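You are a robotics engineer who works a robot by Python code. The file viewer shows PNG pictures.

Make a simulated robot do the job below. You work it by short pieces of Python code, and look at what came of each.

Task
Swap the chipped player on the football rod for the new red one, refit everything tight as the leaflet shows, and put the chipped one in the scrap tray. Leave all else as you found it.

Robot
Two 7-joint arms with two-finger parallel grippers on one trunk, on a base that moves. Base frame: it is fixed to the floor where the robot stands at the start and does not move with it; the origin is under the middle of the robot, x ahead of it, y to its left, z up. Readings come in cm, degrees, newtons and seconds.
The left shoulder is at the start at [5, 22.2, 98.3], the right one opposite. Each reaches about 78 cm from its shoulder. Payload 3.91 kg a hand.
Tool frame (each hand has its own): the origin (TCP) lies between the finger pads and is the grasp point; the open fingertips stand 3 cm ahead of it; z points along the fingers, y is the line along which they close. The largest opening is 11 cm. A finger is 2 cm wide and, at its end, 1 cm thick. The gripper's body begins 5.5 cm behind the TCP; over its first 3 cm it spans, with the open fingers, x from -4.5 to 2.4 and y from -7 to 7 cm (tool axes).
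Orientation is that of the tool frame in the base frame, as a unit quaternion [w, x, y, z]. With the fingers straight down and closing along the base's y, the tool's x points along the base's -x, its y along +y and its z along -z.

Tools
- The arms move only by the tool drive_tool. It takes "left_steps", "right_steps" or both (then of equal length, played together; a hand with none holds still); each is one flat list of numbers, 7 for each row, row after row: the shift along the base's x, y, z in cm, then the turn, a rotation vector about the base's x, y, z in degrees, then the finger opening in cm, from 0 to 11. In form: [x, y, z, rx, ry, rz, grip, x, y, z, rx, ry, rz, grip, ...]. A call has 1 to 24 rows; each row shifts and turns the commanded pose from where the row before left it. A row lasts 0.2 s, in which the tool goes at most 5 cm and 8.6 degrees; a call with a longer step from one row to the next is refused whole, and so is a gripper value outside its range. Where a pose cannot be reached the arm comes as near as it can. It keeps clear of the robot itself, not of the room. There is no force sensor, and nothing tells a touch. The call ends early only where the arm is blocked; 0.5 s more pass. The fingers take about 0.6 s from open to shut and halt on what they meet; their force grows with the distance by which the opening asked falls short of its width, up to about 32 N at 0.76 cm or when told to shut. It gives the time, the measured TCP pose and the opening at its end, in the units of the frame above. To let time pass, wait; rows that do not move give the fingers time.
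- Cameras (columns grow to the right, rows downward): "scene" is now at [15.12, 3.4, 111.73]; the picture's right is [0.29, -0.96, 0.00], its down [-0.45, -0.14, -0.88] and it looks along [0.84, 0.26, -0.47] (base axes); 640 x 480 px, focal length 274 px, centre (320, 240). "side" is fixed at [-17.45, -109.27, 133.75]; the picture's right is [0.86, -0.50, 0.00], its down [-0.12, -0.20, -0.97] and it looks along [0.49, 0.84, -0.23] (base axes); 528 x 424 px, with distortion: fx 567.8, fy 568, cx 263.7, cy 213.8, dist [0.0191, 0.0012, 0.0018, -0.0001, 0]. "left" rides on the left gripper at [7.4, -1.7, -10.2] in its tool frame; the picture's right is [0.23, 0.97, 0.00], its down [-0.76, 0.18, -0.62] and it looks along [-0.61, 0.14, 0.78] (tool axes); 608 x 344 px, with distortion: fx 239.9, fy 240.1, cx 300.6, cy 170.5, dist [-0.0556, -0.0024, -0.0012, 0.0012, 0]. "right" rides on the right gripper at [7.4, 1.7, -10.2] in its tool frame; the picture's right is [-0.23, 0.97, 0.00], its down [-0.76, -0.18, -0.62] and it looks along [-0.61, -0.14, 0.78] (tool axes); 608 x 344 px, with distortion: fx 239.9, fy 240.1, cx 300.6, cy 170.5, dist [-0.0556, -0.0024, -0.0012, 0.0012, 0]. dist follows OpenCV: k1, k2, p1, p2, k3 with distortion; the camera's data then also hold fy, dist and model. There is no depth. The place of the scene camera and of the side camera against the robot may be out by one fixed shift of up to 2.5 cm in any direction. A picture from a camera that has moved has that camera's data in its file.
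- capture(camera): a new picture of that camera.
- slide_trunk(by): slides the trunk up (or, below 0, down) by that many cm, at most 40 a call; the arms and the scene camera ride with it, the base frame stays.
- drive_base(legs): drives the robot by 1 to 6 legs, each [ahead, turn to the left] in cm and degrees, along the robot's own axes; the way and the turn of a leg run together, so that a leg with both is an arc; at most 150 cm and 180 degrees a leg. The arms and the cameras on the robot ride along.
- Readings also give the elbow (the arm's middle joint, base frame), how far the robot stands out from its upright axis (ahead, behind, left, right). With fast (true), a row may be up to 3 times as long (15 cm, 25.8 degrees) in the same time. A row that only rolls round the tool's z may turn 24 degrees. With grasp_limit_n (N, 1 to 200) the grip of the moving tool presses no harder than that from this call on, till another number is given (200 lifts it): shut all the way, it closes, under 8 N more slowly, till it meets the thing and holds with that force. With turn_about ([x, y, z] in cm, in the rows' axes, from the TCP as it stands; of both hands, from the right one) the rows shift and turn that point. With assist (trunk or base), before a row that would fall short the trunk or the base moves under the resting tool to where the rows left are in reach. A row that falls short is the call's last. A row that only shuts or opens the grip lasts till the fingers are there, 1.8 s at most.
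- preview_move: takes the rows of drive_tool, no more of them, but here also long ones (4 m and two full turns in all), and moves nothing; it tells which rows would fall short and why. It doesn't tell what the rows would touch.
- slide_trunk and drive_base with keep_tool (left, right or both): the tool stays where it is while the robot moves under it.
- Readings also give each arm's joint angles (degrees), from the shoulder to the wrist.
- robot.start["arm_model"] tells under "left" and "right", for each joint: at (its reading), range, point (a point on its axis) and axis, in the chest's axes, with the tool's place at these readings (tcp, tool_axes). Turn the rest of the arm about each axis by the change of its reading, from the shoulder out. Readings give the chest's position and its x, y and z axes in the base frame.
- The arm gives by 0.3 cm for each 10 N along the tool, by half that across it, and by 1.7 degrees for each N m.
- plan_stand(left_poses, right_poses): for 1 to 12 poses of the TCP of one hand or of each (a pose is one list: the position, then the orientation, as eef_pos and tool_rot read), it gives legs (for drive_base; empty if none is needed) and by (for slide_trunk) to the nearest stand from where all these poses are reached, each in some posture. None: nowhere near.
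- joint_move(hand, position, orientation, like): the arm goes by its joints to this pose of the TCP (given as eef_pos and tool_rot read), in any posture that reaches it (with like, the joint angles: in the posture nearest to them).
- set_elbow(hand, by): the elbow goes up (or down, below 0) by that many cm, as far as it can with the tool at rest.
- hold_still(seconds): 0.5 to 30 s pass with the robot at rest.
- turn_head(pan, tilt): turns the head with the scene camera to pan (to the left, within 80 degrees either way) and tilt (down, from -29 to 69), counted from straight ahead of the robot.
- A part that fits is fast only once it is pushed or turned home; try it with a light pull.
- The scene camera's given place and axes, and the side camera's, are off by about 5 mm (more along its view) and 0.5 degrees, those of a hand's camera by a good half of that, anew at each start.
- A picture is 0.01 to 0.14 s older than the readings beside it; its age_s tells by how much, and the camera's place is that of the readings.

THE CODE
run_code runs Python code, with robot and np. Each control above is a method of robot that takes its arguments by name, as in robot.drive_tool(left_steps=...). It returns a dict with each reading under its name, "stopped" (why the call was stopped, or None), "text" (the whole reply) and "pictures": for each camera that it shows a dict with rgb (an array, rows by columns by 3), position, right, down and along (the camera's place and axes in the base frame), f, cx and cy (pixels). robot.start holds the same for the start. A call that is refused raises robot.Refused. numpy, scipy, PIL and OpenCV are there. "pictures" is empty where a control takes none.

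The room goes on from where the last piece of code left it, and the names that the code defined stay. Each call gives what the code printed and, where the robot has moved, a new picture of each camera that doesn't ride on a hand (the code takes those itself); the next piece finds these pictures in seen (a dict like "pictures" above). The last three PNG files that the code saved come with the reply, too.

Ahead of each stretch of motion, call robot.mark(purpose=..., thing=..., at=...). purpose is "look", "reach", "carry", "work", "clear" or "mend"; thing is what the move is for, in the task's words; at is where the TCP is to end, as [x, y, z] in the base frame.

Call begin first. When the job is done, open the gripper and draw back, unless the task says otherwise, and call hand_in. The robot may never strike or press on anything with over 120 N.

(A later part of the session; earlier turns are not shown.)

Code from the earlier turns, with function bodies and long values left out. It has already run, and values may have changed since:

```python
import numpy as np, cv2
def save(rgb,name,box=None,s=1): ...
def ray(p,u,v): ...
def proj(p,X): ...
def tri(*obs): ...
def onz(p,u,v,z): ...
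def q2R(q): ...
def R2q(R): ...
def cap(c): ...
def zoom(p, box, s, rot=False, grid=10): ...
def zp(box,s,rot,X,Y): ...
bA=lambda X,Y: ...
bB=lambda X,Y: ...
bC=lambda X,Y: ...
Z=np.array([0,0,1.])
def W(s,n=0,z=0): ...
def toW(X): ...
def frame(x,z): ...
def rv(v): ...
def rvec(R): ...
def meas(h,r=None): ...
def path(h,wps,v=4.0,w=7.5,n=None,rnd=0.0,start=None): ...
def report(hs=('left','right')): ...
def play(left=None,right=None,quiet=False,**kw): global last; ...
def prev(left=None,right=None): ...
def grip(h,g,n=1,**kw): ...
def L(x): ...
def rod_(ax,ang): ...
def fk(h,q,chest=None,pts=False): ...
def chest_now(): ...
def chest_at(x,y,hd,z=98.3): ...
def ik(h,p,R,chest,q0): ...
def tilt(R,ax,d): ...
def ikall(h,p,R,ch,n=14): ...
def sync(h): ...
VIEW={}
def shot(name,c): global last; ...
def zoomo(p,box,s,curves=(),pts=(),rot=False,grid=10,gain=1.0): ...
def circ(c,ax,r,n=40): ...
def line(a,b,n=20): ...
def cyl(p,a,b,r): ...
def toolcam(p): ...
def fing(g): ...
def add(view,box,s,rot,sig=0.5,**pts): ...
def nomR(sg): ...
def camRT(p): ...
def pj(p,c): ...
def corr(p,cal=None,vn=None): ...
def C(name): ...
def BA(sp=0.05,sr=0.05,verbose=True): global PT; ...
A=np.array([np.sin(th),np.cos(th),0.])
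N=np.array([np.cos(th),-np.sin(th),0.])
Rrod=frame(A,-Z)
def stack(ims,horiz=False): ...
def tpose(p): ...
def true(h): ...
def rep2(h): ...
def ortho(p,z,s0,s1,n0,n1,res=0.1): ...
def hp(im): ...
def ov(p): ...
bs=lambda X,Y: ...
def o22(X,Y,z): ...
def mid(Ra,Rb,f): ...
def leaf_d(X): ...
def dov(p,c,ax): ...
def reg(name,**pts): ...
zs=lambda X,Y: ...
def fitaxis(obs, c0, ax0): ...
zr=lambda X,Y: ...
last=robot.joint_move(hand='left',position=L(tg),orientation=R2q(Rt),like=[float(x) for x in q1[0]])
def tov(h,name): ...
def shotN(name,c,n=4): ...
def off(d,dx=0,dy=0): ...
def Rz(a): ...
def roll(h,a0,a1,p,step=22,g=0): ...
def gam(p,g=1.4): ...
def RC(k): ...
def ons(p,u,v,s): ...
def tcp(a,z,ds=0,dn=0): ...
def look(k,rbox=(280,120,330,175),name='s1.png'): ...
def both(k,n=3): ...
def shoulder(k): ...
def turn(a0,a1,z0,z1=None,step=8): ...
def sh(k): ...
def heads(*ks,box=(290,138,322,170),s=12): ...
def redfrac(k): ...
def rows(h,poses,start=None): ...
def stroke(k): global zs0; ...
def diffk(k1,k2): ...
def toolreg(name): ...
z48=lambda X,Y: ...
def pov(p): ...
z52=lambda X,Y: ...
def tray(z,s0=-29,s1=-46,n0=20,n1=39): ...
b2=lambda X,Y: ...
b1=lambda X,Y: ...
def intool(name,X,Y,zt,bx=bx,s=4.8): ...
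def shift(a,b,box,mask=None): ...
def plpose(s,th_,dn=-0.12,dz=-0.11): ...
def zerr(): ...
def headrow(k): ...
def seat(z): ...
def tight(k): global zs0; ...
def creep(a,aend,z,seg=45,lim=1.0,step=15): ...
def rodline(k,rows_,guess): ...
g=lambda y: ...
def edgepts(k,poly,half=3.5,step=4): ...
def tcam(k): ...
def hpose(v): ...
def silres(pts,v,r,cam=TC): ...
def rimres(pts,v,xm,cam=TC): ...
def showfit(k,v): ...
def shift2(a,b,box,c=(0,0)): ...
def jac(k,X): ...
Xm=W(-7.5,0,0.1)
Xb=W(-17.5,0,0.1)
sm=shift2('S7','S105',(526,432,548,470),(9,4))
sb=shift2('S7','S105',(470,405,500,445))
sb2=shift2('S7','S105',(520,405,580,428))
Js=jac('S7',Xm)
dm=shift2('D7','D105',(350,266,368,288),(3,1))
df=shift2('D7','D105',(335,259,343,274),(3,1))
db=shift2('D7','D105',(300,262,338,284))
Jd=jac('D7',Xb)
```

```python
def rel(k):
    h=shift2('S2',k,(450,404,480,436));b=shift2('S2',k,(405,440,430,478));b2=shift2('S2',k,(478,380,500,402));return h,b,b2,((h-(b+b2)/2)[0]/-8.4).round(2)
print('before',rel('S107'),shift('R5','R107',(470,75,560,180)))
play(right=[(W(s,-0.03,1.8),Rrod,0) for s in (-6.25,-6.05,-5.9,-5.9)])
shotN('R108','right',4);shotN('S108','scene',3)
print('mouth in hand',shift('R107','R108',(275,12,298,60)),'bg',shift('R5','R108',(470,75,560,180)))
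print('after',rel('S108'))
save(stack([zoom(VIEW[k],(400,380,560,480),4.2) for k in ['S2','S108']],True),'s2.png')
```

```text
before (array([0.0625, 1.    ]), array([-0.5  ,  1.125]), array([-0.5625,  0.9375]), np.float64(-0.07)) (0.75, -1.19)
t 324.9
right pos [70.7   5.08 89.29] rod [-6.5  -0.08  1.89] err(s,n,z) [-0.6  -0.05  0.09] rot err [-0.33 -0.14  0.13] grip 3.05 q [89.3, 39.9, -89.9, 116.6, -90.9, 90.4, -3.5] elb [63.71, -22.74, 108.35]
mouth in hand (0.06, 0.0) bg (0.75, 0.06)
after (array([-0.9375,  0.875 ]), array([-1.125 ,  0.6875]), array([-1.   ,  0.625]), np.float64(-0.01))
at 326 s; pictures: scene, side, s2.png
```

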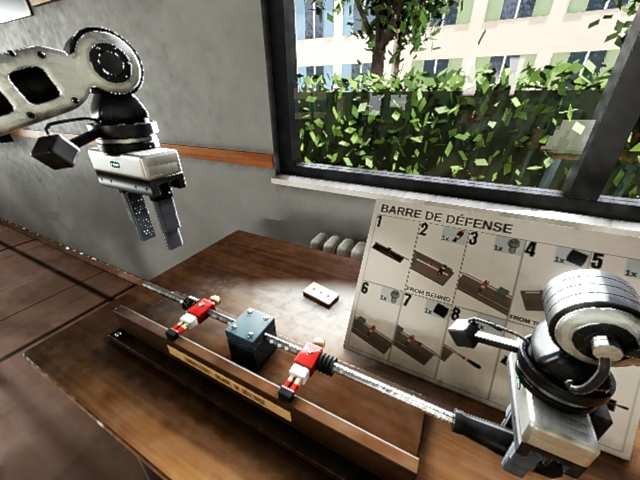

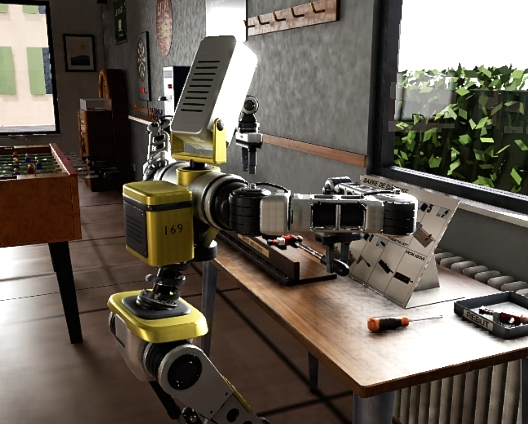

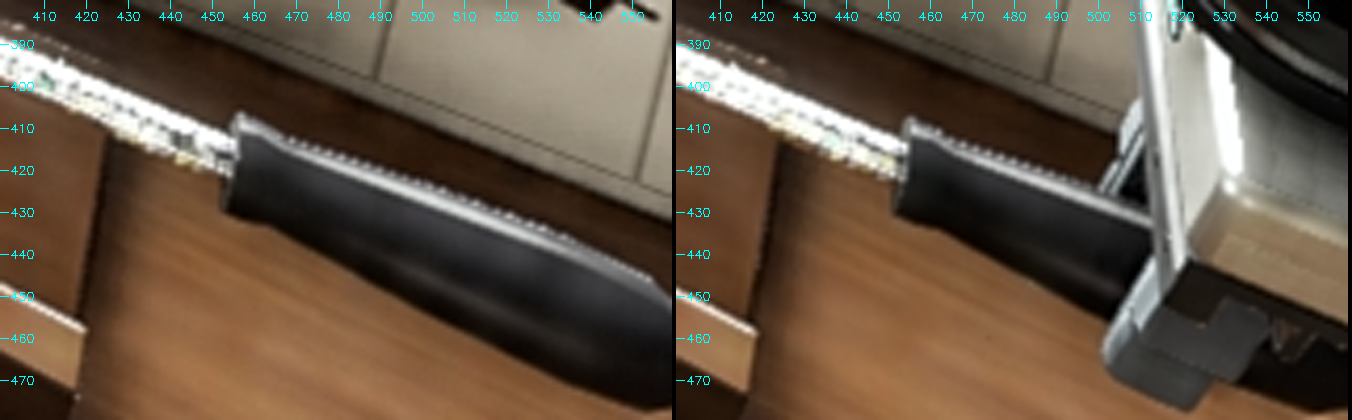

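```python
Pend=W(-12,-9,17)
robot.mark(purpose='clear',thing='handle, now home',at=L(Pend))
play(right=[(W(-6.25,-0.03,1.8),Rrod,0),(W(-6.3,-0.03,1.8),Rrod,3.6),(W(-6.35,-0.03,1.8),Rrod,5.6)],quiet=True)
shotN('R109','right',3)
print(last['right_grip_width'],'handle',shift('R4','R109',(226,6,298,60)),'bg',shift('R4','R109',(470,75,560,180)))
if last['right_grip_width']>4.6:
    play(right=path('right',[(W(-6.5,0,8),Rrod,7),(Pend,Rrod,8)],v=3.2,rnd=2))
shotN('R110','right',4);shotN('L110','left',4);shotN('S110','scene',4);shotN('D110','side',4)
print('handle vs start',rel('S110'))
save(stack([zoom(VIEW[k],(130,260,600,480),2.8) for k in ['S2','S110']],False),'s1.png')
save(stack([zoom(VIEW[k],(0,0,608,250),2,True) for k in ['L110','R110']],False),'s2.png')
save(zoom(VIEW['D110'],(220,170,528,390),4),'s3.png')
```

```text
5.67 handle (-1.88, 3.19) bg (-2.94, 2.19)
t 329.4
right pos [ 61.32   0.36 104.41] rod [-12.27  -8.85  17.01] err(s,n,z) [-0.27  0.15  0.01] rot err [ 0.06 -0.41 -0.03] grip 8.52 q [107.1, 50.9, -73.1, 131.7, -61.5, 104.3, 6.0] elb [59.22, -27.48, 115.06]
handle vs start (array([-1.1875,  2.625 ]), array([-0.75  ,  2.4375]), array([-1.    ,  1.9375]), np.float64(0.04))
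at 329 s; pictures: scene, side, s1.png, s2.png, s3.png
```

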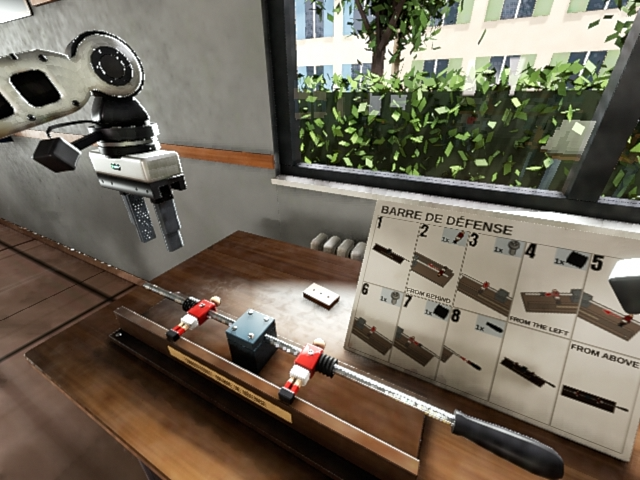

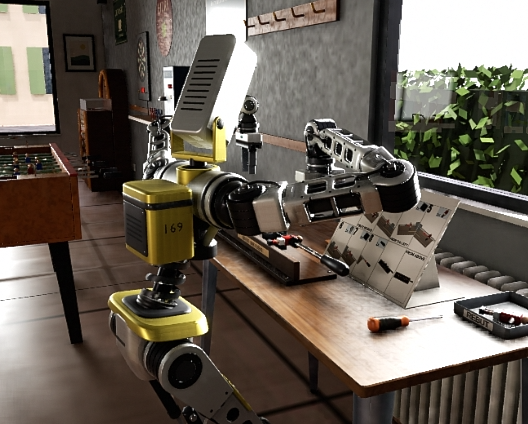

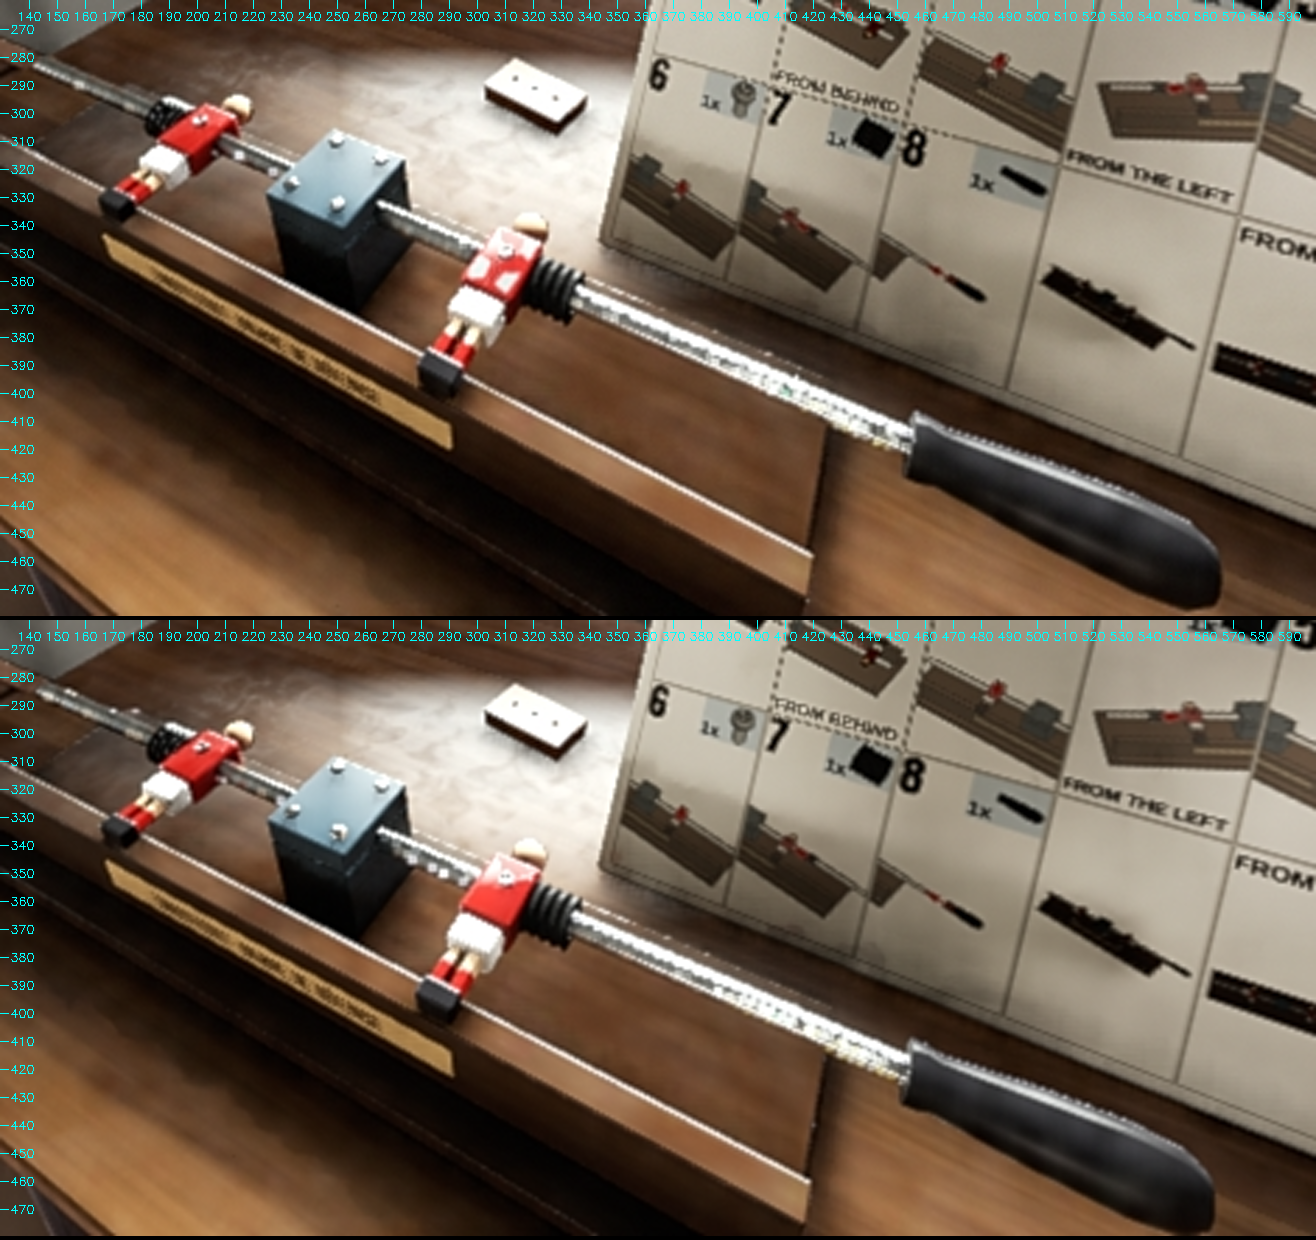

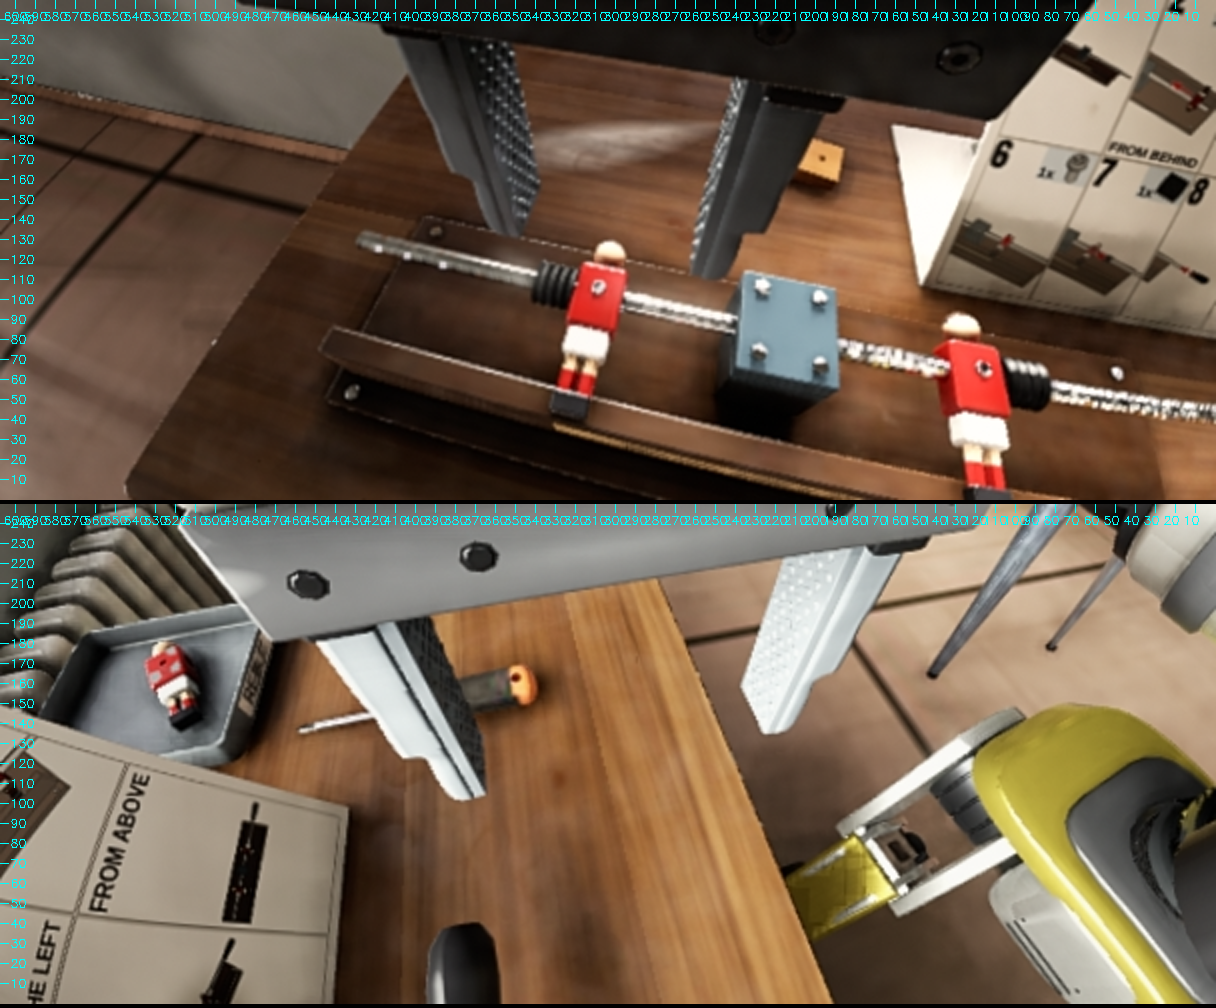

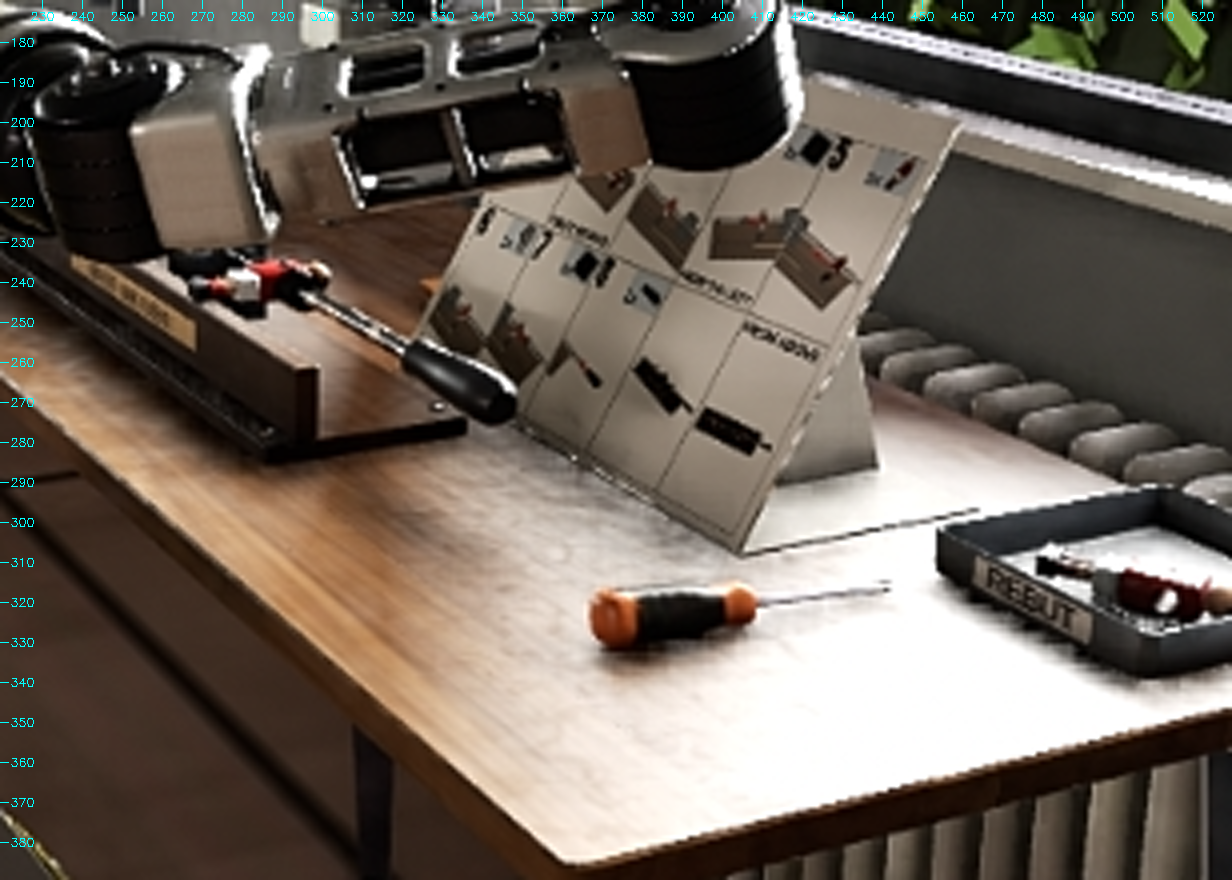

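Request:
hand_in()

```text
Handed in.
```

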